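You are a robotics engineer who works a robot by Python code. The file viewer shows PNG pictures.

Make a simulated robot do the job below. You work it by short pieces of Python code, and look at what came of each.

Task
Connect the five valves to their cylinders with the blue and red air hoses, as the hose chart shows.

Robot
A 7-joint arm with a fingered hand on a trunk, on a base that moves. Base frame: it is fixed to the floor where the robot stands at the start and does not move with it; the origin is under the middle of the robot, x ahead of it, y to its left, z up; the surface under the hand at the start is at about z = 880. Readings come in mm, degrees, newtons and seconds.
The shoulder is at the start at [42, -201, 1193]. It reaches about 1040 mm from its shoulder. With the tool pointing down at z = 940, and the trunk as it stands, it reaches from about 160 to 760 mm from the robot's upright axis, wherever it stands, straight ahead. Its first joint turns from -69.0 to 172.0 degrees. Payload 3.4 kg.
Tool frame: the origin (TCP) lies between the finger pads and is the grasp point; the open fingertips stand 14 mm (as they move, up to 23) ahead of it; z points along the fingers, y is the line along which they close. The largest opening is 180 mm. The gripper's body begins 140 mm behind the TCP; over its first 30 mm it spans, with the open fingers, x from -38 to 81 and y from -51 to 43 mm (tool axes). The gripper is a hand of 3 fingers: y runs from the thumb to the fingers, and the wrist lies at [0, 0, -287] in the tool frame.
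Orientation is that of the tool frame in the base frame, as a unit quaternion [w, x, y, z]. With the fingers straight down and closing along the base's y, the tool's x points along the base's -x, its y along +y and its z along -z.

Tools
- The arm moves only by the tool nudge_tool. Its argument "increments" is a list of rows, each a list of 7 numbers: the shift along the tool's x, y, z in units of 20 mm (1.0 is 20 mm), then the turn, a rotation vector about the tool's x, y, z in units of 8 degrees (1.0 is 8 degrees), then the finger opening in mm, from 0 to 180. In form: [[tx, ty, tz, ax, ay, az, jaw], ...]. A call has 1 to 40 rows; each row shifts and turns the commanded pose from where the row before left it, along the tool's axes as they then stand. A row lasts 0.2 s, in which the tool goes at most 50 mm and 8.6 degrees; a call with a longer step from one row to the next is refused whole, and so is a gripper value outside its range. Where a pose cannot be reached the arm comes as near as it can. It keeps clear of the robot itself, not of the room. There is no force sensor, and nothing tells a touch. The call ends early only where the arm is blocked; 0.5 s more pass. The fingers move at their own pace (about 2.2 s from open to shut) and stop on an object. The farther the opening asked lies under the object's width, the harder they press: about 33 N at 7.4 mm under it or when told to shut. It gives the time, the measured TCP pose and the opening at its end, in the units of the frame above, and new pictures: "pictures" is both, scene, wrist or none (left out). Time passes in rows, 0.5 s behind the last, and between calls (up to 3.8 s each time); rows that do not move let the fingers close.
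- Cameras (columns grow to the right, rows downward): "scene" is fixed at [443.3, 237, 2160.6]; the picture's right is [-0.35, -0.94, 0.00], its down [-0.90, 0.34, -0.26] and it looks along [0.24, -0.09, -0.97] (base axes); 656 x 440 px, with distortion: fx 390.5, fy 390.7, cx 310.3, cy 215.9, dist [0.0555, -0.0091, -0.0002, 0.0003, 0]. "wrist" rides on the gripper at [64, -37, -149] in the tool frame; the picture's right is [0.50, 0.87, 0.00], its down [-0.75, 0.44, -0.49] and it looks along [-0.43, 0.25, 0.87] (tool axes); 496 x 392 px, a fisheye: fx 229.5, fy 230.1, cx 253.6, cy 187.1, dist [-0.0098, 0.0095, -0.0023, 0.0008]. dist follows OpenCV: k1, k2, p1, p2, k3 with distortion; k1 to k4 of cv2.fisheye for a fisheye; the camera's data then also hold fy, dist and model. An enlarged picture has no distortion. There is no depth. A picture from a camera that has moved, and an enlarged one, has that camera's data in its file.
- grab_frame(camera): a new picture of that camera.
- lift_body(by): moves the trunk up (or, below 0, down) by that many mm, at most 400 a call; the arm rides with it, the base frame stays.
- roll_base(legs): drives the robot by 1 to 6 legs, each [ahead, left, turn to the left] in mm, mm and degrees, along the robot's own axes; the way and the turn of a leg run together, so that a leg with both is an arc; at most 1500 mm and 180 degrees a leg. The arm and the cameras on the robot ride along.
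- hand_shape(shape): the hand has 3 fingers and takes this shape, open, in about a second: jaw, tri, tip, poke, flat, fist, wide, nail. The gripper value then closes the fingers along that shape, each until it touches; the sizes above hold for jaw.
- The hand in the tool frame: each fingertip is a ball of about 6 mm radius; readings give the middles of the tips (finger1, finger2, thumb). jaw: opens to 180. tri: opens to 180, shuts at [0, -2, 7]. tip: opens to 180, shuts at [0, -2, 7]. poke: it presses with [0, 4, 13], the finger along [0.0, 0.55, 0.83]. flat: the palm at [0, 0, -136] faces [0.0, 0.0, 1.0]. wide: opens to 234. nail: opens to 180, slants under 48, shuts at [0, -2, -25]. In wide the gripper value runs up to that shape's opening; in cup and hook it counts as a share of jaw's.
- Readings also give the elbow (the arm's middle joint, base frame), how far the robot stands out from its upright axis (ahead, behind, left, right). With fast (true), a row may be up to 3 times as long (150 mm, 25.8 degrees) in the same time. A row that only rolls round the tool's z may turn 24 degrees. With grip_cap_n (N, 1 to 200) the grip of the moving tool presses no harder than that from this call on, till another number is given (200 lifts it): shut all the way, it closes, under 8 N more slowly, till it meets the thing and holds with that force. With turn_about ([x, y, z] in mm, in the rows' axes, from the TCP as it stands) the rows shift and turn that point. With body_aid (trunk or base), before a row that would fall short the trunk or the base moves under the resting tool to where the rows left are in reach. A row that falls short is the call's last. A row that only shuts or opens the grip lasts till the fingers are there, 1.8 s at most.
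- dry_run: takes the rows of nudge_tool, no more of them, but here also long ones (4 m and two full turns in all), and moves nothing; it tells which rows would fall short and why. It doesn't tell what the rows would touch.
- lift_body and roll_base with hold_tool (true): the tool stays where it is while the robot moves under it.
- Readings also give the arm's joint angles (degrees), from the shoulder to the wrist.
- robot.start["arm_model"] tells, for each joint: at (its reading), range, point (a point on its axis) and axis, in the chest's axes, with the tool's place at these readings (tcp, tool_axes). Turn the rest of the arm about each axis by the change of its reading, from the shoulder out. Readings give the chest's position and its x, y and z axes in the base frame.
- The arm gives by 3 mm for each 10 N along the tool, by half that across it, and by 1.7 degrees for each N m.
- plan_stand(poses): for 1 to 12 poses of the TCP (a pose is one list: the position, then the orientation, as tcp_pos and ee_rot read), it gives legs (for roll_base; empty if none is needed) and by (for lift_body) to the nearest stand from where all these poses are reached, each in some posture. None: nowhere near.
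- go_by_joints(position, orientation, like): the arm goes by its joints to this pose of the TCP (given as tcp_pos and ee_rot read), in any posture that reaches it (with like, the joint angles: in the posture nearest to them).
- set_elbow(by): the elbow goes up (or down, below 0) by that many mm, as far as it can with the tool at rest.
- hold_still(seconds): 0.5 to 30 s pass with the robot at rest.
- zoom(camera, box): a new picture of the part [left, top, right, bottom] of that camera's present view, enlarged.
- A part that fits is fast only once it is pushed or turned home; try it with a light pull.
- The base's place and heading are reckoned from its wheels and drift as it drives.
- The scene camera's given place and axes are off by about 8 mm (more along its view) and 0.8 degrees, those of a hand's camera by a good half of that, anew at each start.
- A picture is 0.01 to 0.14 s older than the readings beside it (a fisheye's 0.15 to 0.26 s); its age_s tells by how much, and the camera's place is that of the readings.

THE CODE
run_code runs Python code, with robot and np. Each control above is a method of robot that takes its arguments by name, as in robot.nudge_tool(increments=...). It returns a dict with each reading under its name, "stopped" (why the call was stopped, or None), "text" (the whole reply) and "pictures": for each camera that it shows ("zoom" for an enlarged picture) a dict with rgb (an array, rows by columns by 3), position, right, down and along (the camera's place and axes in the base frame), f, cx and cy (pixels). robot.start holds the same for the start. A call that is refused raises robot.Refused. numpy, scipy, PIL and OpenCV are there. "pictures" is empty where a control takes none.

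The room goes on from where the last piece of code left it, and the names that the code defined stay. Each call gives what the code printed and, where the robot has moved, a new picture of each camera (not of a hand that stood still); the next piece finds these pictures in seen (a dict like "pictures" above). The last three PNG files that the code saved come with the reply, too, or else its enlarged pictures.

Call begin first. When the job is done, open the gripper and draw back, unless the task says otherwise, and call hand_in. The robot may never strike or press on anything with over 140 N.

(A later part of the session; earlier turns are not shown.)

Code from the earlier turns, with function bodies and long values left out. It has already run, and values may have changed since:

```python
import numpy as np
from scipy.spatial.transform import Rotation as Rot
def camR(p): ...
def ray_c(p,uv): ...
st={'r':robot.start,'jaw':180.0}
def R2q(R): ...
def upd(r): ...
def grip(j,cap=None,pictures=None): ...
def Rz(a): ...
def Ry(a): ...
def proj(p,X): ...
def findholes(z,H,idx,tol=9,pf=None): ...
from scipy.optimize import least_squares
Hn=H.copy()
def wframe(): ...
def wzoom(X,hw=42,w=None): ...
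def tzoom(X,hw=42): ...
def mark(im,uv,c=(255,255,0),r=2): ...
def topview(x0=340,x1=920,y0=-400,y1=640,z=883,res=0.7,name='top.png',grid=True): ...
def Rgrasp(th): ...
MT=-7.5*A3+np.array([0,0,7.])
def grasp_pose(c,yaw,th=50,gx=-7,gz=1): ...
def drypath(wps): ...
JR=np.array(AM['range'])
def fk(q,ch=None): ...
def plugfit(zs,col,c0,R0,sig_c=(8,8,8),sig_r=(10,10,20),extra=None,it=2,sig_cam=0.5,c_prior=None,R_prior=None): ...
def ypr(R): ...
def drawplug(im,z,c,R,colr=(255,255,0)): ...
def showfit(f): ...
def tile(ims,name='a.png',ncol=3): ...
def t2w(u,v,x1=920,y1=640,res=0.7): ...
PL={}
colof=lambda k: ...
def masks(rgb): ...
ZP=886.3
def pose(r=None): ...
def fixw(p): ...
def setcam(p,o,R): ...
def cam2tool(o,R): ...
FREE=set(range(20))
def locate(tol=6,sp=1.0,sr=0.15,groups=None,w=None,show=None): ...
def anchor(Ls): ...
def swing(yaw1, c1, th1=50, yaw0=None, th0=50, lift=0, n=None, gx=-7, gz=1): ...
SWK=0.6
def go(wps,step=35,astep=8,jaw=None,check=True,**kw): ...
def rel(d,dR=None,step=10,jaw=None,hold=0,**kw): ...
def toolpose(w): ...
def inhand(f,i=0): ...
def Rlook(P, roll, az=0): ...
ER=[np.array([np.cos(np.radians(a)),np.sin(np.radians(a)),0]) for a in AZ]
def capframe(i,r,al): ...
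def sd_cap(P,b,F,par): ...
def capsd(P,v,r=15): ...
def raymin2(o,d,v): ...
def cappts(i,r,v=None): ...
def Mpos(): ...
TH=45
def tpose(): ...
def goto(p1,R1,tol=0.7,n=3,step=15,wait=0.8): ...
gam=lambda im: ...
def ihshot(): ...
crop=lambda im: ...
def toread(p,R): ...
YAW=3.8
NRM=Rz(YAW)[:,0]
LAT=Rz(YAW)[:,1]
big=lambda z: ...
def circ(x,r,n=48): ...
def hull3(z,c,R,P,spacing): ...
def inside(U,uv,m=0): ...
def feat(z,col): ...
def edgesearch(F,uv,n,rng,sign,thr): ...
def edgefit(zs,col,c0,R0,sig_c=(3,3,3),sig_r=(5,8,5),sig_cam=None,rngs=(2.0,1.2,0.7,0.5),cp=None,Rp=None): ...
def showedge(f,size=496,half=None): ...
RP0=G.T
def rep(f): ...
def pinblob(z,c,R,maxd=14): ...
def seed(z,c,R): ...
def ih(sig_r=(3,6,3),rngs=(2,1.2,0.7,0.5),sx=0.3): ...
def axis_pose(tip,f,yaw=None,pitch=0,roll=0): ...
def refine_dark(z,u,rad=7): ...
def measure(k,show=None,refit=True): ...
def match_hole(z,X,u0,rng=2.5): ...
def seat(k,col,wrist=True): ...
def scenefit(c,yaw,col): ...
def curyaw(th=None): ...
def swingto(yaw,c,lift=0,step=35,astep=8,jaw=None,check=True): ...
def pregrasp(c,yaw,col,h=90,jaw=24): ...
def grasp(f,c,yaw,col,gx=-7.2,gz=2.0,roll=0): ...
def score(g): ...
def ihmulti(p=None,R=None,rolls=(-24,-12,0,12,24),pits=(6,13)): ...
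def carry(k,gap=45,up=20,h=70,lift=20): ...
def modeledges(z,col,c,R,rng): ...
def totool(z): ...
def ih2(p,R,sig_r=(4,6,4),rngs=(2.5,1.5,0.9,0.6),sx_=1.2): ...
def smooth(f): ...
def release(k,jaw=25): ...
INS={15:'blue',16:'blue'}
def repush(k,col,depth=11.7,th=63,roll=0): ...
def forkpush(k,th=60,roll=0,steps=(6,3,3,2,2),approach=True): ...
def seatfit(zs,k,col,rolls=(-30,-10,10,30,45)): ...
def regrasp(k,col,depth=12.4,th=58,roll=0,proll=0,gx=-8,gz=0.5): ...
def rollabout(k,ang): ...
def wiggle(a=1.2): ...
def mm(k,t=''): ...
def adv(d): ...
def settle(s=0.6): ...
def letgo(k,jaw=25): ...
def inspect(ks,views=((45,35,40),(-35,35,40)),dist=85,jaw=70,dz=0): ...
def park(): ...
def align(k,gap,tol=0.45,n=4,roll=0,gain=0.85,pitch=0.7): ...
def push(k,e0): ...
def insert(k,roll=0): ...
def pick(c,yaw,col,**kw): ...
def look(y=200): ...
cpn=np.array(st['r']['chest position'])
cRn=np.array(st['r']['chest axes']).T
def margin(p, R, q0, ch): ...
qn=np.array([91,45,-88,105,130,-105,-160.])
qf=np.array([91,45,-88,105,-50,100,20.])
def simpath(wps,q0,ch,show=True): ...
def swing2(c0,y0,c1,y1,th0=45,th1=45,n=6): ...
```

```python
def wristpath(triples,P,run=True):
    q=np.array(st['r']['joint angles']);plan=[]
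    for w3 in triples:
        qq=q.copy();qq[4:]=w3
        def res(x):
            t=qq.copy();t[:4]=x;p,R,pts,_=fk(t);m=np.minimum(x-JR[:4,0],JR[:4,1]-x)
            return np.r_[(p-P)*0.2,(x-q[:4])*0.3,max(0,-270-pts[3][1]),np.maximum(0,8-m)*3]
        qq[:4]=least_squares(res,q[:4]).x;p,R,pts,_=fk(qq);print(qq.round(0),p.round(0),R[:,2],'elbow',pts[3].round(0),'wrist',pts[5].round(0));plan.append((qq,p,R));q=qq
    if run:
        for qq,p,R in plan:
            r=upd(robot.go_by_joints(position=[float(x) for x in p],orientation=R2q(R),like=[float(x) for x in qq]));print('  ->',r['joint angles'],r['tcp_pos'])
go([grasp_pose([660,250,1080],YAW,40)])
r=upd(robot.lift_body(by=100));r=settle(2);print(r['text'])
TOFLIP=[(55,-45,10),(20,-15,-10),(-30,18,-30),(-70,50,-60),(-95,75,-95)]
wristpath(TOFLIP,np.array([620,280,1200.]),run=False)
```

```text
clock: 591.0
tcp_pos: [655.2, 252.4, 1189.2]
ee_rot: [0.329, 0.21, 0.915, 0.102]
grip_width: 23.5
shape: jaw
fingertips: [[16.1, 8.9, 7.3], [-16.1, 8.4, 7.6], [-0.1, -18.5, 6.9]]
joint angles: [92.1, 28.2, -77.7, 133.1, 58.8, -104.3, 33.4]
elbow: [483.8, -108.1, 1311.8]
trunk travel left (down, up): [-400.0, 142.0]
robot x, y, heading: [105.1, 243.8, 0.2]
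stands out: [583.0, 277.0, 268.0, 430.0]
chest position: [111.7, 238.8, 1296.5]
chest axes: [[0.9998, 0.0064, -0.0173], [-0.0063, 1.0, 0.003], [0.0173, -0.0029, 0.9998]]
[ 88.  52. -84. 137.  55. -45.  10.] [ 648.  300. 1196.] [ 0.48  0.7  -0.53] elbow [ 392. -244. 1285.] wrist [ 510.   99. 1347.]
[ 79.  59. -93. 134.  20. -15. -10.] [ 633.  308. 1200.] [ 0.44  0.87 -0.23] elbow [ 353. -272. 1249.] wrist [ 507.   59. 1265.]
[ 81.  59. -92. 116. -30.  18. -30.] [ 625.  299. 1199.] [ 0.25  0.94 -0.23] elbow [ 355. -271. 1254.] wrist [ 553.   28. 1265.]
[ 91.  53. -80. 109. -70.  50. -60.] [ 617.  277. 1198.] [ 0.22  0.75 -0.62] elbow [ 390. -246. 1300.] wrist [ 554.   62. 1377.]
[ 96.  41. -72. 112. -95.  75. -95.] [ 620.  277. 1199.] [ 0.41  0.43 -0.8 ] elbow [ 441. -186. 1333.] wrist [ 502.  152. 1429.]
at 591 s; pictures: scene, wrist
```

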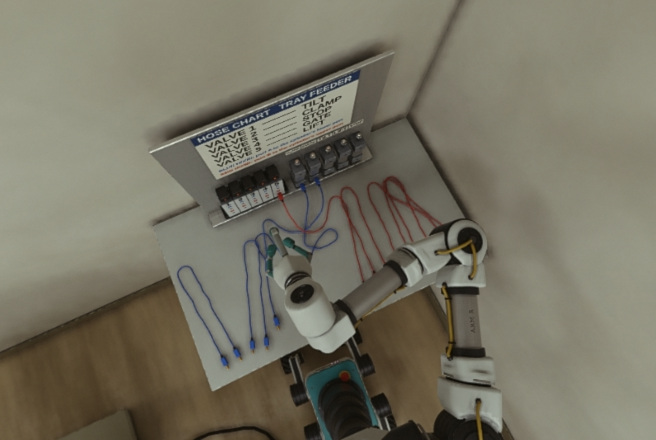

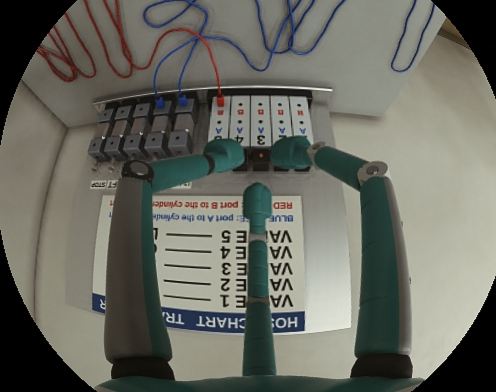

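```python
wristpath(TOFLIP,np.array([620,280,1200.]))
print(ypr(pose()[1]@Rgrasp(TH).T))
go([grasp_pose([740,220,1080],YAW,TH)]);st['yaw']=YAW;r=settle(2);print(r['joint angles'],r['elbow'])
Ls=[]
for c in ([750,230,1030],[760,130,1010],[760,50,1030]):
    go([grasp_pose(c,YAW,TH)],step=25);settle(1.2);L=locate(tol=10,sp=10,sr=1);print(L['n'],L['rms'],L['d'],st['r']['joint angles']);Ls.append(L)
anchor(Ls)
for k in ['r4','r5','r8','r10']:
    c=PL[k][0];yaw=PL[k][1]-360
    print(k,drypath(swing(yaw,c+[0,0,90],th1=TH,th0=TH,yaw0=curyaw())+[grasp_pose(c,yaw,TH)]))
```

```text
[ 88.  52. -84. 137.  55. -45.  10.] [ 648.  300. 1196.] [ 0.48  0.7  -0.53] elbow [ 392. -244. 1285.] wrist [ 510.   99. 1347.]
[ 79.  59. -93. 134.  20. -15. -10.] [ 633.  308. 1200.] [ 0.44  0.87 -0.23] elbow [ 353. -272. 1249.] wrist [ 507.   59. 1265.]
[ 81.  59. -92. 116. -30.  18. -30.] [ 625.  299. 1199.] [ 0.25  0.94 -0.23] elbow [ 355. -271. 1254.] wrist [ 553.   28. 1265.]
[ 91.  53. -80. 109. -70.  50. -60.] [ 617.  277. 1198.] [ 0.22  0.75 -0.62] elbow [ 390. -246. 1300.] wrist [ 554.   62. 1377.]
[ 96.  41. -72. 112. -95.  75. -95.] [ 620.  277. 1199.] [ 0.41  0.43 -0.8 ] elbow [ 441. -186. 1333.] wrist [ 502.  152. 1429.]
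  -> [86.7, 51.3, -81.4, 137.1, 55.8, -47.6, 9.7] [647.6, 299.3, 1196.1]
  -> [78.6, 58.5, -91.4, 134.4, 22.5, -16.6, -12.2] [633.5, 307.8, 1197.9]
  -> [83.2, 58.8, -94.2, 116.6, -29.0, 16.7, -29.7] [624.4, 298.6, 1199.1]
  -> [89.8, 52.2, -78.1, 109.3, -71.4, 51.4, -58.2] [618.2, 277.5, 1198.5]
  -> [96.8, 40.2, -72.0, 112.0, -94.2, 75.8, -94.7] [620.3, 276.7, 1200.3]
[-29.19 -49.79  54.94]
[101.7, 32.1, -95.0, 110.1, -125.6, 77.0, -159.9] [467.1, -134.4, 1348.5]
11 0.6227647579996979 [-0.17 -0.61 -0.36  0.02 -0.03  0.02] [97.4, 30.0, -97.6, 108.0, -131.1, 74.6, -157.3]
13 0.2605300809102267 [ 0.58 -0.38 -1.87 -0.02 -0.1   0.15] [97.2, 44.4, -100.5, 111.4, -131.8, 65.7, -164.9]
13 0.18087321784784594 [ 0.06  1.08 -1.62  0.05 -0.1   0.01] [102.5, 54.8, -105.9, 112.4, -127.9, 58.4, -172.0]
anchor [ 0.02 -0.08 -0.19] [-2.3  -1.29  0.  ] [[-0.2, -0.6, -0.4], [0.4, -0.4, -1.9], [-0.2, 1.0, -1.6]]
r4 every row is in reach
r5 every row is in reach
r8 every row is in reach
r10 every row is in reach
at 614 s; pictures: scene, wrist, 1537_zoom.png, 1538_zoom.png, 1539_zoom.png
```

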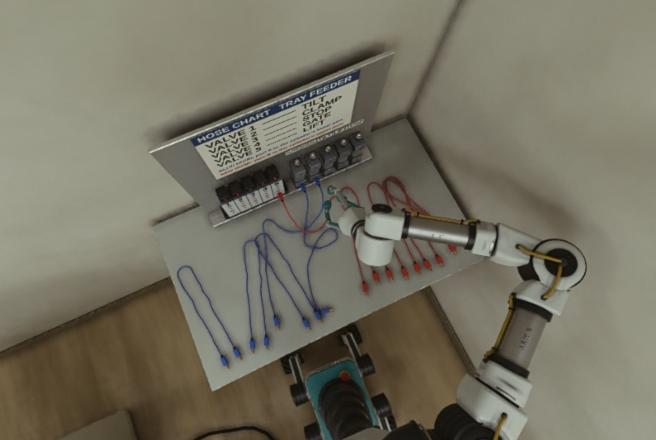

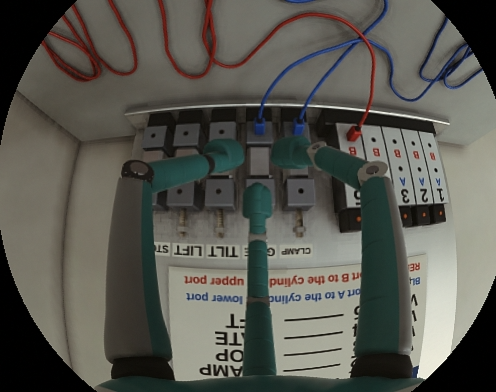

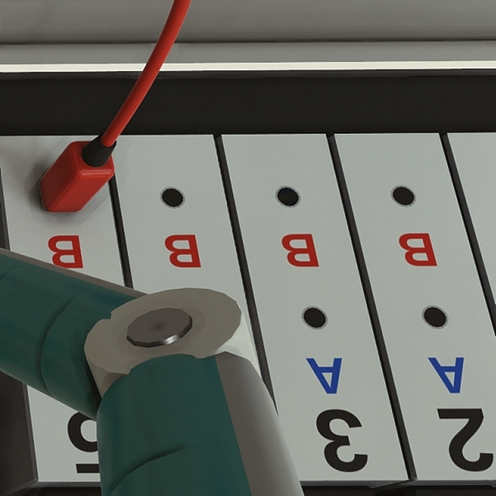

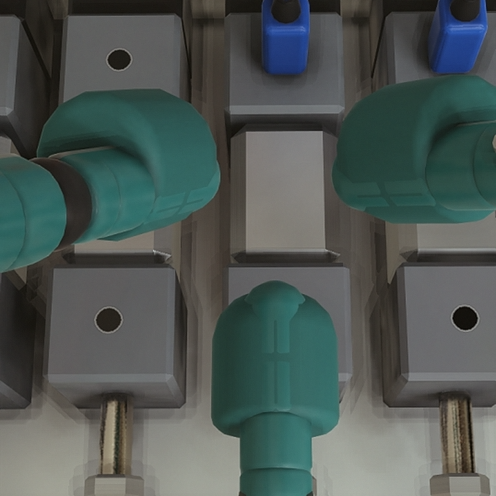

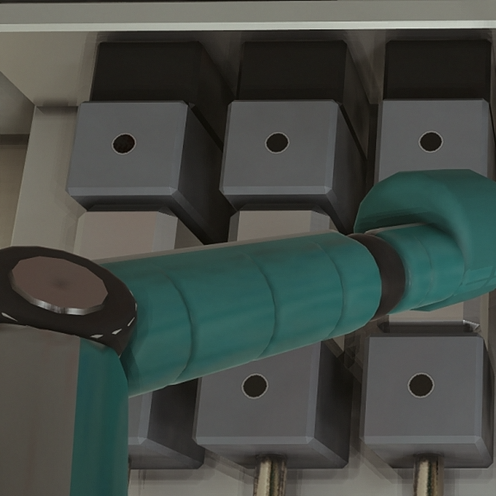

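```python
ims=pick(PL['r4'][0],-180,'red');tile(ims);print(st['r']['joint angles'],st['r']['elbow'])
```

```text
scene fit [496.68 -47.4  886.3 ] -180.2 0.94 158
wrist fit [ 2.15  0.59 -0.95] [0.63 0.03 0.08] 0.68 [{'body': 112, 'pin': 12, 'base': 24, 'hose': 26}] [87.5, 45.2, -114.7, 71.0, -64.9, 105.2, -36.5]
above: M [-9.18 -0.38 15.36] z 14.6 0.79
down 2.5549029442486244 1.8467006566186228 [[16.1, 8.9, 7.3], [-16.1, 8.4, 7.6], [-0.1, -18.5, 6.9]]
held 14.9 [[9.0, 6.0, 5.9], [0.4, 2.0, 3.2], [0.1, -12.4, 6.0]]
{'M_in_plug': array([-7.95, -0.5 ,  3.14]), 'ypr': array([  0.97, -10.31,   0.08]), 'tip': array([32.83,  1.06, -9.17]), 'inl': 0.94, 'sd': array([0.15, 0.16, 0.31, 1.17, 0.39, 0.54]), 'n': [{'body': 20, 'base': 26, 'hose': 31}]}
[86.4, 45.3, -114.5, 71.0, -65.5, 104.2, -36.6] [422.1, -210.6, 1257.4]
at 631 s; pictures: scene, wrist, a.png
```

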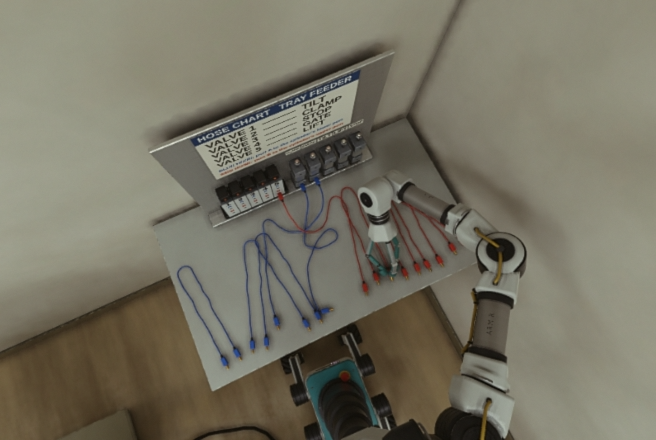

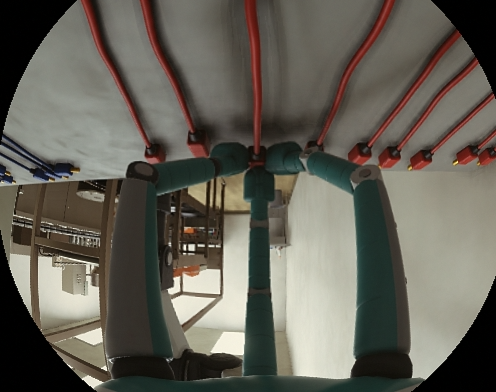

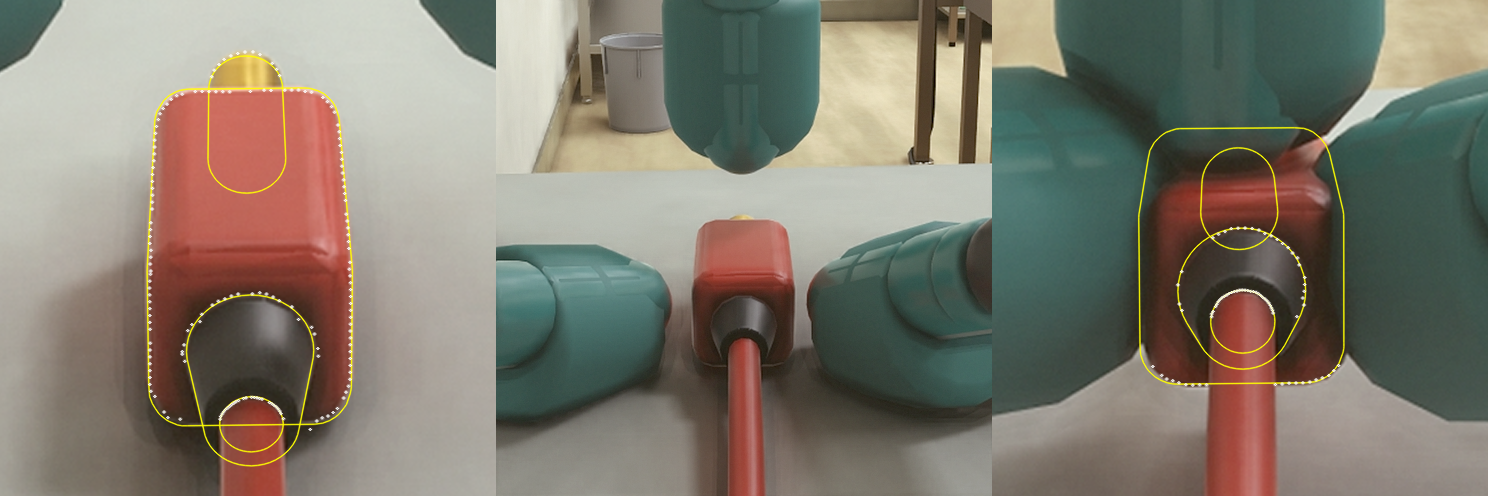

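```python
def carry(k,gap=45,up=20,h=70,lift=20,roll=0):
    rel([0,0,h],step=14)
    go(swing(YAW,Hn[k]-(gap+26+25)*NRM+[0,0,up+25],th1=55,th0=TH,yaw0=curyaw(),lift=lift),step=28,astep=7);st['yaw']=YAW
    go([axis_pose(Hn[k]-gap*NRM+[0,0,up],dict(c=MT-RP0@Ry(13)@np.array([-7.6,-0.7,2]),R=RP0@Ry(13)),roll=roll)],step=15,astep=5);r=settle(1);print(r['fingertips'],r['joint angles'],r['elbow'])
    return ihmulti(rolls=(-15,0,15),pits=(10,17))
f=carry(8,roll=-15);ok,ims=insert(8,roll=-15);print(ok);tile(showedge(f,400)+ims,ncol=5)
```

```text
[[7.6, 7.3, 6.2], [-0.5, 1.0, 3.0], [0.0, -11.5, 5.3]] [109.4, 5.8, -131.6, 101.4, -141.6, 69.8, -131.2] [499.0, 28.8, 1399.5]
multi 52 {'M_in_plug': array([-7.73, -0.83,  2.85]), 'ypr': array([ -4.4 , -12.23,  -0.7 ]), 'tip': array([32.33, -1.69, -9.94]), 'inl': 0.95, 'sd': array([0.14, 0.17, 0.3 , 1.26, 0.4 , 0.56]), 'n': [{'body': 22, 'base': 30, 'hose': 30}]}
  tip [-47.83  -2.51  20.88] y/p [-3.5  1.7] | nh 11 rms 0.58 d [-1.23 -0.74  0.03] | inhand [ -3.64 -11.99  -0.06] M [-6.52 -0.84  2.57] inl 0.86 [[19, 29, 25], [2, 9, 26]] pin 9
  tip [-10.26   1.17  -0.61] y/p [0.47 0.34] | nh 9 rms 1.68 d [-0.2   0.34  0.15] | inhand [ -3.39 -12.43   0.21] M [-6.2  -0.88  2.51] inl 0.91 [[18, 32, 31], [3, 22, 21]] pin 22
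  tip [-11.54  -0.    -0.82] y/p [0.45 0.34] | nh 9 rms 0.90 d [ 0.03  0.18 -0.3 ] | inhand [ -3.39 -12.43   0.05] M [-6.17 -0.85  2.49] inl 0.90 [[19, 29, 30], [3, 20, 21]] pin 20
aligned [-11.54  -0.08  -0.42] [ 0.49 -0.22]
  tip [-11.41  -0.06  -0.81] y/p [0.38 0.38] | nh 9 rms 0.90 d [ 0.03  0.17 -0.28] | inhand [ -3.48 -12.4    0.11] M [-6.29 -0.84  2.51] inl 0.87 [[22, 34, 24], [3, 17, 23]] pin 17
  tip [-3.22  0.21 -0.63] y/p [-0.59  0.03] | nh 7 rms 0.20 d [-0.28 -0.1  -0.35] | inhand [ -3.71 -13.23   0.1 ] M [-6.09 -0.64  2.55] inl 0.82 [[17, 30, 30], [2, 10, 25]] pin 10
aligned [-3.22  0.21  0.04] [-0.45 -0.15]
  tip [ 5.38 -0.39  0.73] y/p [-0.81  1.94] | nh 10 rms 1.87 d [-0.36 -1.48  0.01] | inhand [ -4.37 -11.49  -0.37] M [-6.36 -0.62  2.64] inl 0.90 [[19, 31, 27], [4, 10, 23]] pin 10
    entered cmd 6.5 M [-27.05   0.13   2.34]
   rear offset [ 0.06 -0.29]
  tip [10.64 -0.86  1.06] y/p [-2.26  1.85] | nh 7 rms 2.72 d [ 1.58 -0.64 -0.14] | inhand [ -5.86 -11.66  -1.58] M [-5.1  -0.26  2.66] inl 0.87 [[18, 34, 32], [7, 2, 24]] pin 2
    pushed cmd 19.0 M [-20.49   0.82   2.69]
  tip [13.1  -0.72  0.73] y/p [-2.64  0.71] | nh 7 rms 3.80 d [ 0.55 -0.16 -0.94] | inhand [ -5.91 -12.98  -1.36] M [-4.85 -0.35  2.6 ] inl 0.87 [[17, 32, 27], [3, 24]] pin 0
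    wiggled cmd 19.0 M [-17.74   1.05   2.94]
  tip [14.73 -1.3   0.36] y/p [-3.08 -0.  ] | nh 8 rms 3.72 d [-0.04 -0.17  0.44] | inhand [ -6.22 -13.8   -2.33] M [-4.84 -0.24  2.73] inl 0.91 [[14, 30, 30], [5, 1, 21]] pin 1
    wiggled cmd 20.8 M [-16.04   0.88   3.06]
  tip [14.52 -1.03  1.07] y/p [-2.23  1.82] | nh 7 rms 3.83 d [ 0.6  -0.51 -0.57] | inhand [ -5.82 -12.11  -0.54] M [-6.   -0.34  2.6 ] inl 0.86 [[16, 31, 30], [3, 20]] pin 0
    pulled cmd 12.9 M [-17.51   0.53   2.65]
True
at 669 s; pictures: scene, wrist, a.png
```

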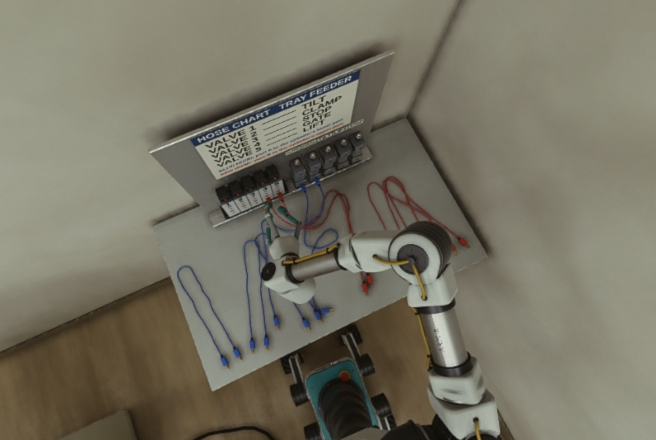

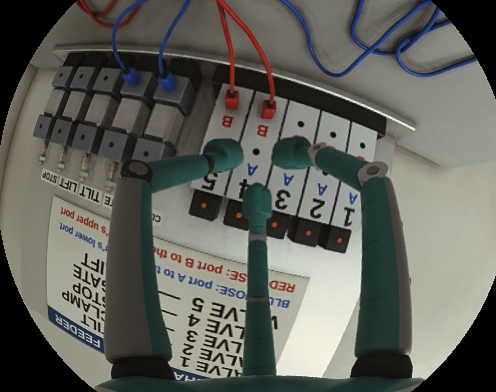

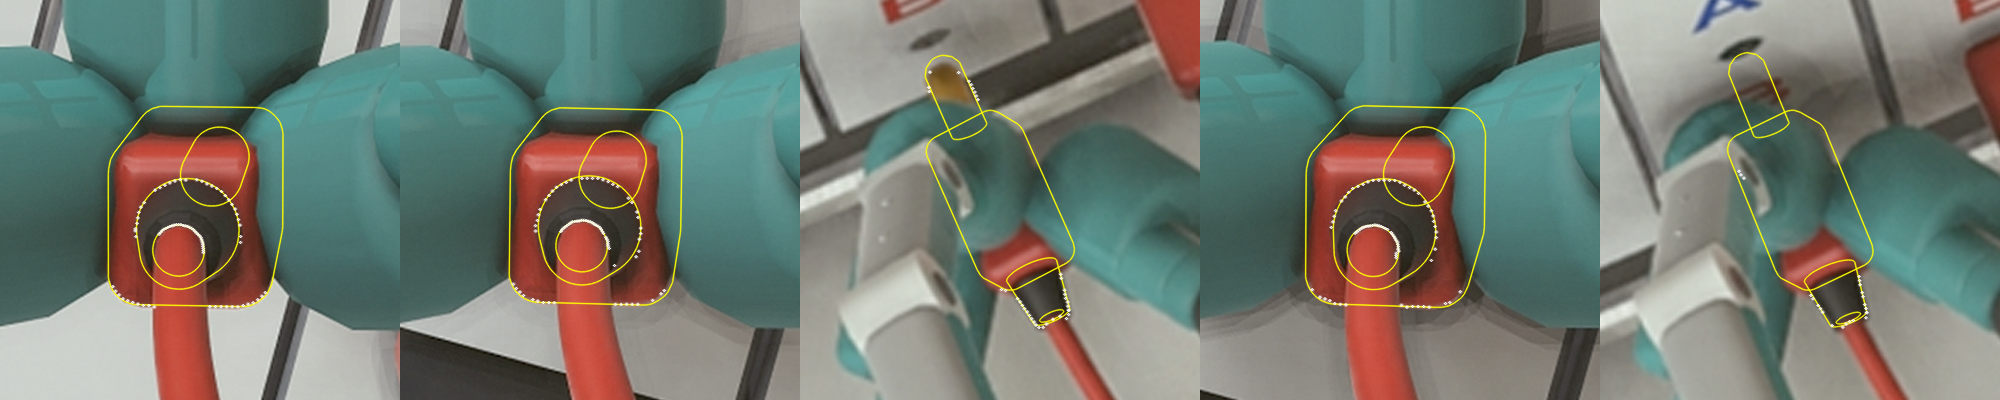

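```python
def locate(tol=6,sp=1.0,sr=0.15,groups=None,w=None,show=None):
    w=w or wframe();obs={}
    for idx in groups or ([0,1,2,5,6,7],[2,3,4,7,8,9],[10,11,12,15,16,17],[12,13,14,17,18,19]):
        idx=[i for i in idx if i in FREE]
        if not idx: continue
        u=proj(w,Hn[idx]);ok=(u[:,0]>40)&(u[:,0]<456)&(u[:,1]>10)&(u[:,1]<340)
        if ok.sum()<1: continue
        idx=[i for i,o in zip(idx,ok) if o];u=u[ok]
        hw=max(42,0.5*np.ptp(u,axis=0).max()+14)
        z=wzoom(Hn[idx],min(hw,110),w);fh=findholes(z,Hn,idx,tol=tol)
        if show is not None:
            im=z['rgb'].copy();[mark(im,v,r=6) for v in fh.values()];show.append(im)
        for k,uv in fh.items(): obs.setdefault(k,[]).append(ray_c(z,uv)[0])
    ks=sorted(obs)
    if not ks: return dict(o=w['position'],R=camR(w),n=0,w=w,ks=[],rms=0,d=np.zeros(6))
    def un(x): return w['position']+x[:3],Rot.from_rotvec(np.radians(x[3:])).as_matrix()@camR(w)
    while True:
        ob=np.array([np.mean(obs[k],0) for k in ks]);ob/=np.linalg.norm(ob,axis=1)[:,None]
        def res(x):
            o,R=un(x);v=(Hn[ks]-o)@R;v/=np.linalg.norm(v,axis=1)[:,None]
            return np.r_[((v-ob)/0.0004).ravel(),x[:3]/sp,x[3:]/sr]
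        s=least_squares(res,np.zeros(6));s=least_squares(res,s.x,loss='soft_l1',f_scale=1.0)
        e=np.linalg.norm(s.fun[:-6].reshape(-1,3),axis=1)
        if e.max()<2.0 or len(ks)<=2: break
        ks.pop(int(e.argmax()))
    o,R=un(s.x)
    return dict(o=o,R=R,n=len(ks),ks=ks,w=w,rms=float(np.sqrt(np.mean(s.fun[:-6]**2))),d=s.x)
def inspect2(ks,lats=(120,-110),th=55,up=95,back=75):
    V={k:[] for k in ks};c0=Hn[ks].mean(0);c0[2]=Hn[ks][:,2].max()
    for la in lats:
        go([grasp_pose(c0-NRM*back+LAT*la+[0,0,up],YAW,th)],step=25,astep=7,jaw=24);st['yaw']=YAW;settle(1)
        L=locate(tol=4,sp=0.8,sr=0.1);print('view',la,L['n'],L['d'][:3],st['r']['joint angles'])
        for k in ks: V[k].append(setcam(wzoom(Hn[k]-12*NRM,42,L['w']),L['o'],L['R']))
    return [seatfit(V[k],k,INS[k]) for k in ks]
fs=inspect2([8,9]);tile(sum([showedge(f,400,24) for f in fs],[]),ncol=4)
```

```text
view 120 12 [ 0.33 -0.69  0.31] [114.1, 5.8, -120.6, 98.4, -130.9, 63.7, -131.6]
view -110 13 [-0.35  0.47  0.07] [119.3, 36.8, -130.8, 112.9, -142.8, 51.2, -139.3]
4B tip [13.04 -0.13 -0.59] centre [-12.95   0.61  -0.23] [ -1.64  -0.79 -20.86] 0.91 157 [[-0.0, 0.0, -0.0], [0.0, -0.0, 0.0]]
5B tip [13.28 -0.79 -0.76] centre [-12.7    0.14  -0.87] [-2.03  0.26 -0.86] 0.96 113 [[-0.0, 0.0, -0.0], [0.0, -0.0, 0.0]]
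at 675 s; pictures: scene, wrist, a.png
```

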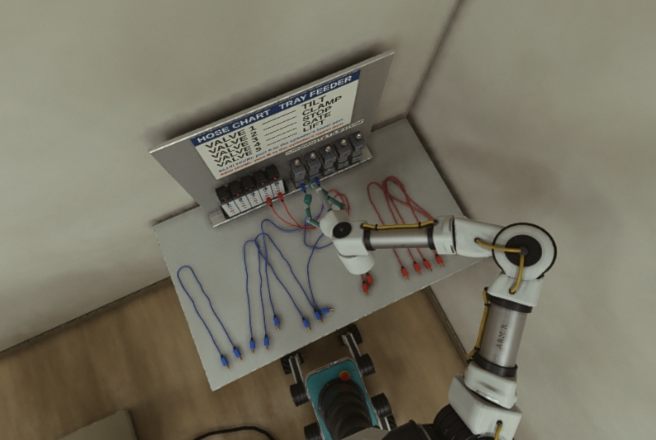

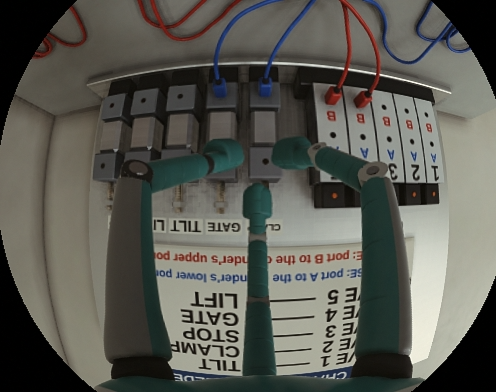

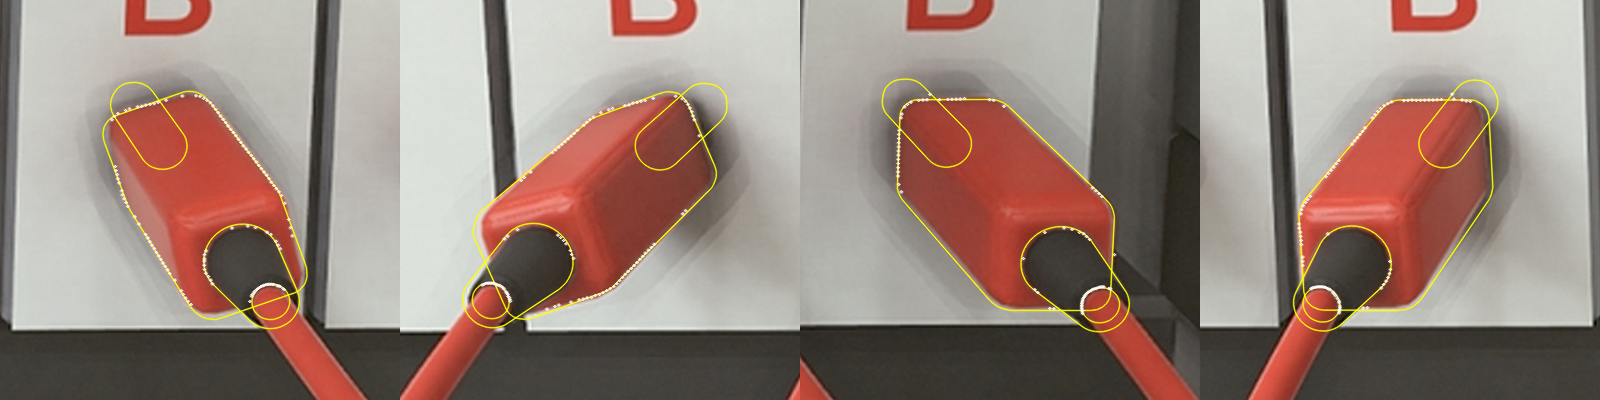

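```python
wps=swing(-70,np.array([700,-260,1150.]),th1=35,th0=55,yaw0=YAW);print(drypath(wps));go(wps);st['yaw']=-70;r=settle(1);print(r['joint angles'],r['elbow'])
topview(x0=380,x1=900,y0=-200,y1=600,res=0.6);
```

```text
every row is in reach
[128.9, 55.9, -124.0, 86.9, -104.9, 93.1, -146.1] [328.5, -261.1, 1429.6]
at 680 s; pictures: scene, wrist, top.png
```

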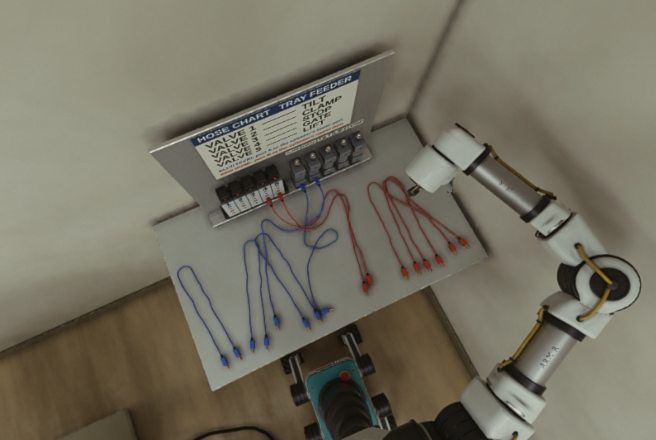

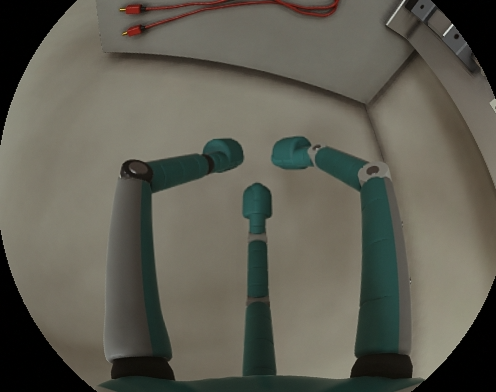

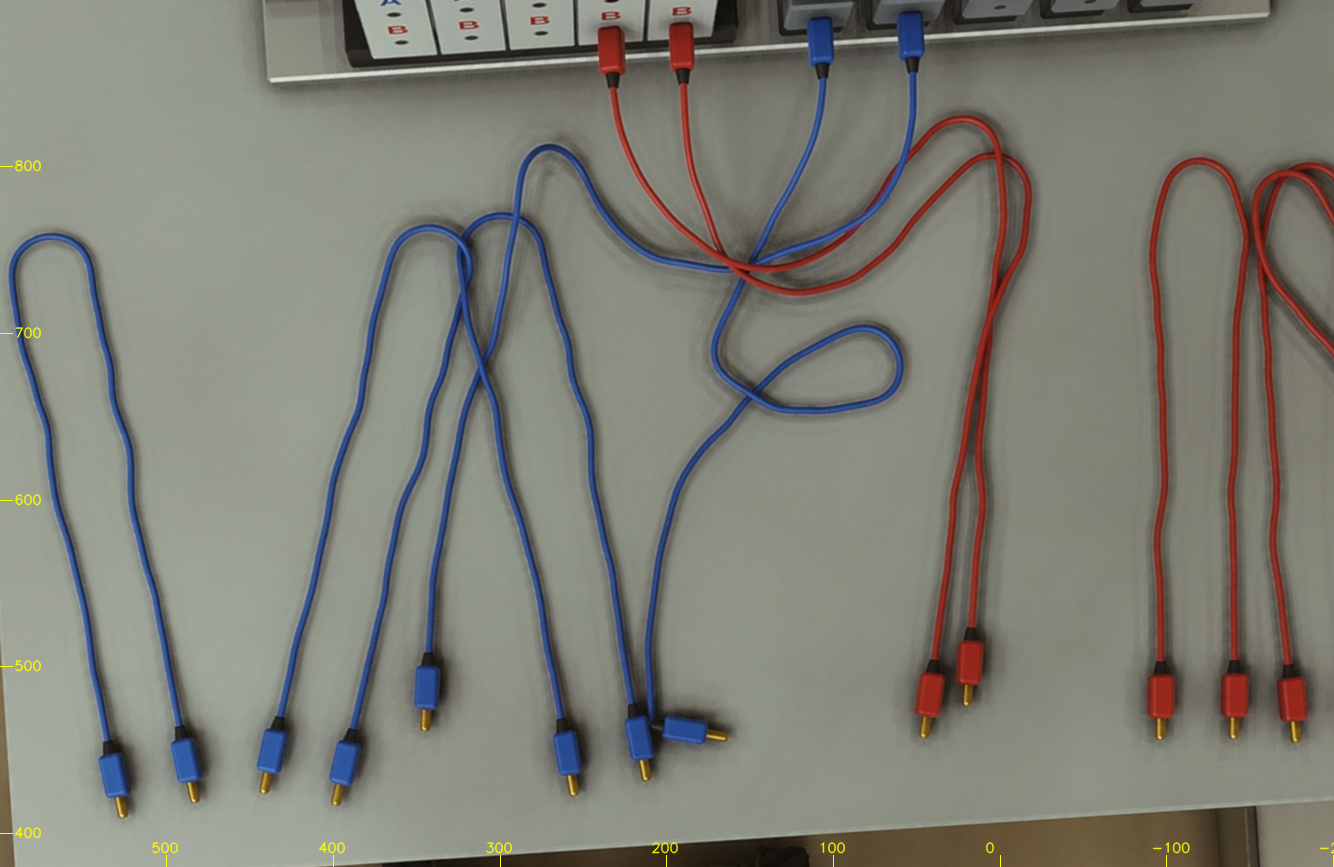

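```python
def dragpose(c,yaw,off,h):
    R=Rz(yaw+off)@Rgrasp(0);lat=Rz(yaw)[:,1];s=[(R@(7.5*e))@lat for e in ER]
    return np.r_[c[0],c[1],ZP+7+6+7+h]-lat*(max(s)+min(s))/2,R
def drag(c,yaw,c1,yaw1,off,press=2.2,via=None):
    ya=yaw+off
    go(swing(ya,np.array(c)+[0,0,110],th1=0,th0=st.get('th',TH),yaw0=st['yaw']),jaw=3.2);st['yaw']=ya;settle(0.6)
    goto(*dragpose(c,yaw,off,25),tol=0.8,n=2);z0=wzoom(c,55)
    goto(*dragpose(c,yaw,off,6),tol=0.6,n=2);p,R,w=tpose();p1,_=dragpose(c,yaw,off,-press)
    rel(p1-p,step=3);r=settle(0.6);print('pressed',tpose()[0]-p1,r['fingertips'])
    p0,R0=pose();d=p0-p1;d[2]=p0[2]-p1[2];wps=[]
    pts=[(np.array(c[:2]),yaw)]+(via or [])+[(np.array(c1[:2]),yaw1)]
    for (a,ya_),(b,yb) in zip(pts[:-1],pts[1:]):
        for s in np.linspace(0,1,7)[1:]:
            p,R=dragpose(np.array(a)*(1-s)+np.array(b)*s,ya_+(yb-ya_)*s,off,-press);wps.append((p+d,R))
    go(wps,step=5,astep=4);settle(0.6);st['yaw']=yaw1+off
    rel([0,0,40],step=8);settle(0.6);st['th']=0
    return [z0['rgb'][::-1,::-1],wzoom(np.r_[c1[0],c1[1],ZP],70)['rgb'][::-1,::-1]]
c3,y3,g=scenefit([502,17],178,'red');c9,y9,g=scenefit([462,189],263,'blue')
st['th']=35
ims=drag(c3,y3-360,[500,-30],-172,90);tile(ims);print(st['r']['joint angles'])
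```

```text
scene fit [502.56  19.2  886.3 ] 175.9 0.9 159
scene fit [462.05 189.42 886.3 ] 260.7 0.97 165
pressed [0.92 0.33 2.68] [[1.1, 5.1, 5.6], [-3.9, 2.9, 5.9], [-0.2, -0.6, 4.6]]
[106.2, 66.8, -119.2, 117.3, -91.6, 74.4, -108.4]
at 699 s; pictures: scene, wrist, a.png
```

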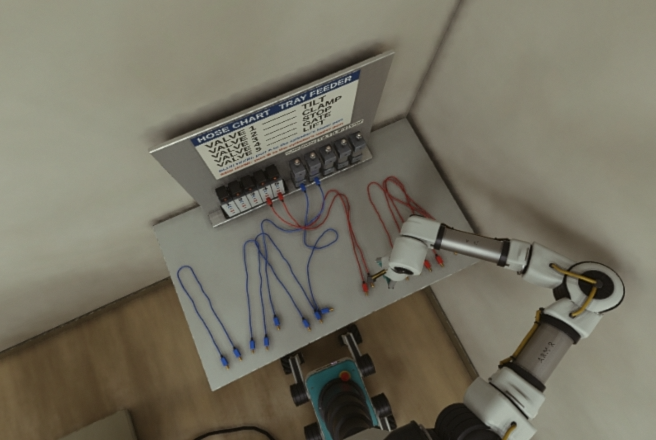

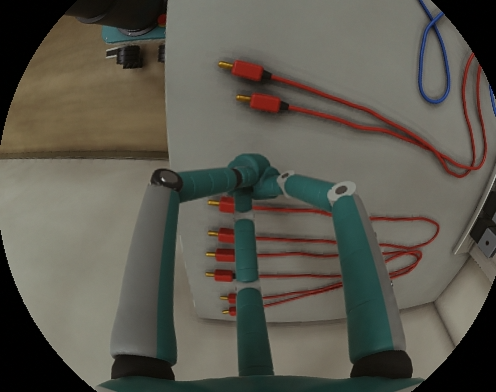

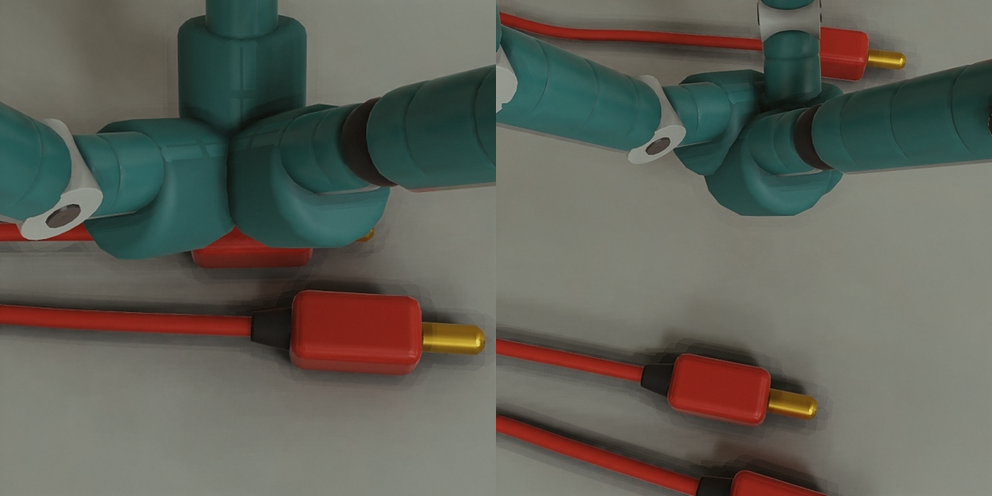

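```python
print(st['r']['elbow'],st['r']['stands out'],st['r']['robot x, y, heading'])
z=wzoom([495,25,ZP],60)
for c,y in [([502.5,15,ZP],176),([483,41,ZP],172)]:
    f=plugfit([z],'red',np.array(c),Rz(y),sig_c=(8,8,0.3),sig_r=(0.5,0.5,20));print(f['c'],ypr(f['R']),f['inl'])
tile(showfit(f))
```

```text
[303.6, -301.3, 1330.7] [503.0, 276.0, 267.0, 631.0] [105.1, 243.8, 0.2]
[500.92  15.43 886.32] [176.76   0.04   0.09] 0.9644444444444444
[482.09  41.94 886.36] [171.71   0.09   0.  ] 1.0
at 702 s; pictures: a.png
```

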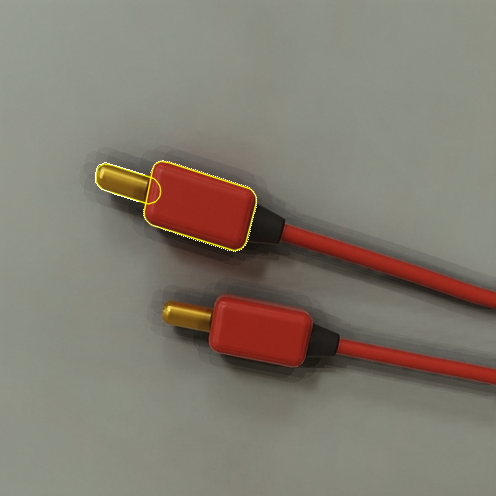

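```python
ch=(np.array(st['r']['chest position']),np.array(st['r']['chest axes']).T);st['th']=0
qfl=np.array([88,45,-115,71,-65,105,-36.]);qno=np.array([91,16,-87,92,131,-100,-157.])
cases={'b8':(PL['b8'][0],190,18),'b3':(PL['b3'][0],169,19),'b2':(PL['b2'][0],193,0),'b5':(PL['b5'][0],180,3)}
for k,(c,yaw,h) in cases.items():
    tail=lambda y0:swing2(c+[0,0,80],y0,Hn[h]-96*NRM+[0,0,45],YAW,45,55)+[grasp_pose(Hn[h]-13*NRM,YAW,60)]
    print(k,'flip',np.round(simpath([grasp_pose(c,yaw,45)]+tail(yaw-360),qfl,ch,False)[:2],1),
      'normal',np.round(simpath([grasp_pose(c,yaw,45)]+tail(yaw),qno,ch,False)[:2],1),
      'normal low',np.round(simpath([grasp_pose(c,yaw,45)]+tail(yaw),qno,(cpn,cRn),False)[:2],1))
print('b9 mirrored, flipped');simpath(swing2([500,100,1000],-180,c9+[0,0,60],81-360,n=4)+swing2(c9,81,[460,140,886],20,n=3),qfl,ch)
print('b9 mirrored, normal');simpath(swing2([700,200,1000],0,c9+[0,0,60],81,n=3)+swing2(c9,81,[460,140,886],20,n=3),np.array([100,40,-100,125,30,-75,35.]),ch);
```

```text
b8 flip [4.8 0. ] normal [1.1 0. ] normal low [7. 0.]
b3 flip [6.4 0. ] normal [18.6  0. ] normal low [0.  0.2]
b2 flip [ 0. 16.] normal [ 0. 13.] normal low [2.6 0. ]
b5 flip [8.8 0. ] normal [5.8 0. ] normal low [12.4  0. ]
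b9 mirrored, flipped
    [ 100.   31. -124.   78.  -47.  100.  -24.] 0.0 15 [ 472. -139. 1336.]
    [  95.   43. -117.   91.  -45.   85.    0.] 0.0 30 [ 432. -204. 1305.]
    [  89.   54. -112.  104.  -48.   67.   21.] 0.0 35 [ 380. -257. 1280.]
    [  84.   65. -110.  116.  -57.   48.   42.] 0.0 28 [ 322. -296. 1265.]
    [  85.   72. -115.  126.  -77.   29.   74.] 0.0 18 [ 275. -320. 1271.]
    [  75.   70. -112.  121.  -78.   24.   69.] 0.0 23 [ 285. -312. 1242.]
    [  73.   70. -106.  133. -130.   27.  136.] 0.0 11 [ 280. -314. 1242.]
    [  -6.   58.  -24.  142. -145.   55.  137.] 0.0 2 [ 138. -282. 1081.]
    [ -38.  -23.   19.  144. -147.   70.   66.] 22.3 0 [ -70.  178. 1001.]
b9 mirrored, normal
    [  80.   36. -103.  130.   26.  -89.   41.] 0.0 14 [ 454. -163. 1231.]
    [  86.   50. -115.  138.   18.  -62.   25.] 0.0 6 [ 400. -237. 1261.]
    [  99.   60. -136.  141.   15.  -32.    5.] 0.0 3 [ 343. -285. 1307.]
    [ 113.   66. -147.  144.   71.  -16.  -67.] 12.9 0 [ 304. -305. 1339.]
    [  88.   69. -132.  141.   52.  -20.  -59.] 0.0 3 [ 291. -313. 1270.]
    [  80.   70. -136.  141.   -3.  -27.   -1.] 0.0 3 [ 279. -316. 1248.]
    [  82.   64. -147.  144.  -25.  -49.   32.] 2.1 0 [ 313. -299. 1244.]
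    [  70.   56. -146.  144.  -33.  -75.   49.] 21.9 0 [ 336. -272. 1192.]
at 702 s; pictures: none, as the robot has not moved
```

```python
def vpose(c,yaw,off,shift,h):
    R=Rz(yaw+off)@Rgrasp(0);Rp=Rz(yaw);s=np.array([(R@e)@Rp[:,1] for e in ER]);sg=-np.sign(s[np.abs(s).argmax()])
    return np.r_[c[0],c[1],ZP+1.0+7+h]+Rp@[shift,sg*4.8,0],R
def vgrab(c,yaw,off,shift):
    ya=yaw+off
    go(swing(ya,np.array(c)+[0,0,100],th1=0,th0=st.get('th',TH),yaw0=st['yaw']),jaw=32);st['yaw']=ya;st['th']=0;settle(0.6)
    goto(*vpose(c,yaw,off,shift,35),tol=0.8,n=2);print(st['r']['joint angles'],st['r']['elbow'])
    goto(*vpose(c,yaw,off,shift,14),tol=0.6,n=2);p,R,w=tpose();p1,_=vpose(c,yaw,off,shift,0)
    rel(p1-p,step=4);r=settle(0.6);print('down',tpose()[0]-p1,r['fingertips']);z0=tzoom([0,0,7],55)
    grip(12,cap=15);r=settle(0.6);print(r['grip_width'],r['fingertips']);rel([0,0,10],step=4);r=settle(0.6);print(r['grip_width'],r['fingertips'])
    return [gam(z0['rgb'][::-1,::-1]),gam(tzoom([0,0,7],55)['rgb'][::-1,::-1])]
def vplace(c1,yaw1,off,shift,h=10):
    go([vpose(c1,yaw1,off,shift,h)],step=10,astep=6);st['yaw']=yaw1+off;settle(0.6)
    p,R,w=tpose();p1,_=vpose(c1,yaw1,off,shift,0.8);rel([0,0,(p1-p)[2]],step=4);settle(0.5);grip(32,cap=40);settle(0.5);rel([0,0,50],step=10);settle(0.6)
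    return [wzoom(np.r_[c1[0],c1[1],ZP],70)['rgb'][::-1,::-1]]
rel([0,0,60]);ims=vgrab(c9,y9-360,-90,7);tile(ims)
```

```text
[103.4, 32.4, -118.3, 118.7, -90.7, 66.4, 33.2] [464.8, -139.6, 1362.8]
down [1.15 0.46 0.71] [[19.2, 10.7, 6.6], [-19.5, 11.2, 7.4], [0.0, -22.4, 7.2]]
17.0 [[9.4, 1.1, 5.0], [-11.9, 8.4, 6.7], [0.5, -10.5, 5.2]]
16.6 [[6.3, 5.1, 4.7], [-14.5, 8.3, 7.6], [-0.2, -9.9, 5.4]]
at 723 s; pictures: scene, wrist, a.png
```

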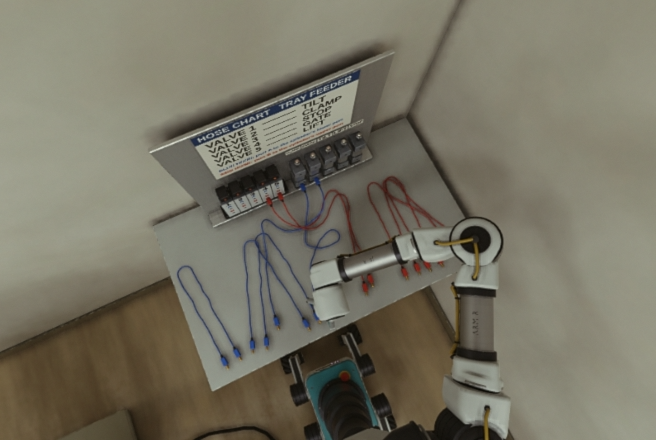

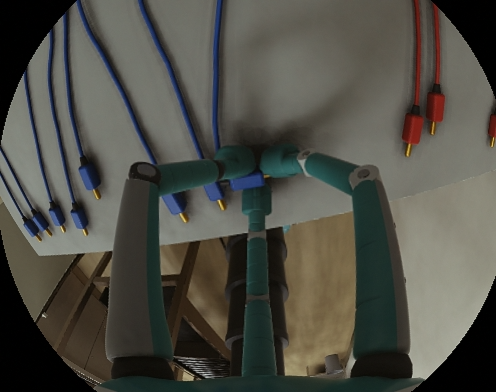

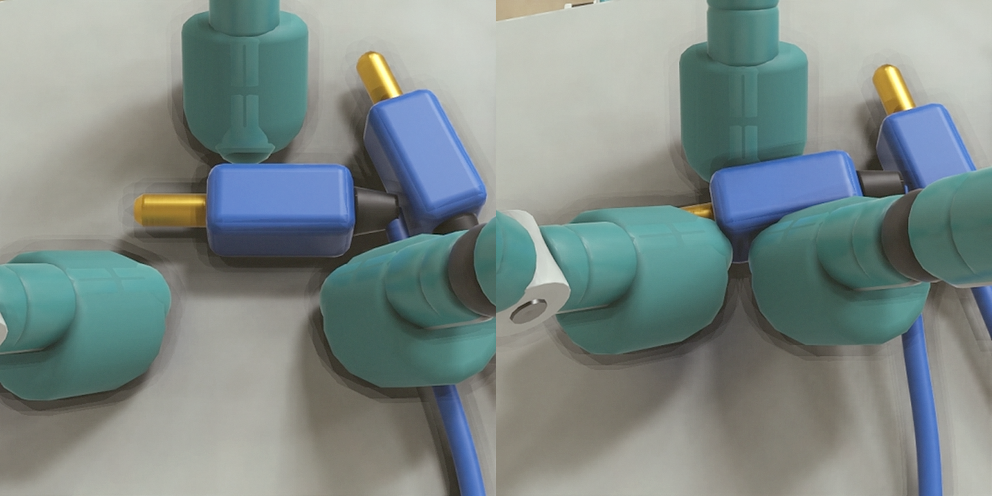

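```python
go([vpose([462,165],-105,-90,7,14)],step=8)
ims=vplace([458,135],-155,-90,7);tile(ims)
go(swing(-70,np.array([680,-200,1130.]),th1=35,th0=0,yaw0=st['yaw']),jaw=24);st['yaw']=-70;st['th']=35;settle()
topview(x0=380,x1=900,y0=-200,y1=600,res=0.6);
```

```text
at 741 s; pictures: scene, wrist, a.png, top.png
```

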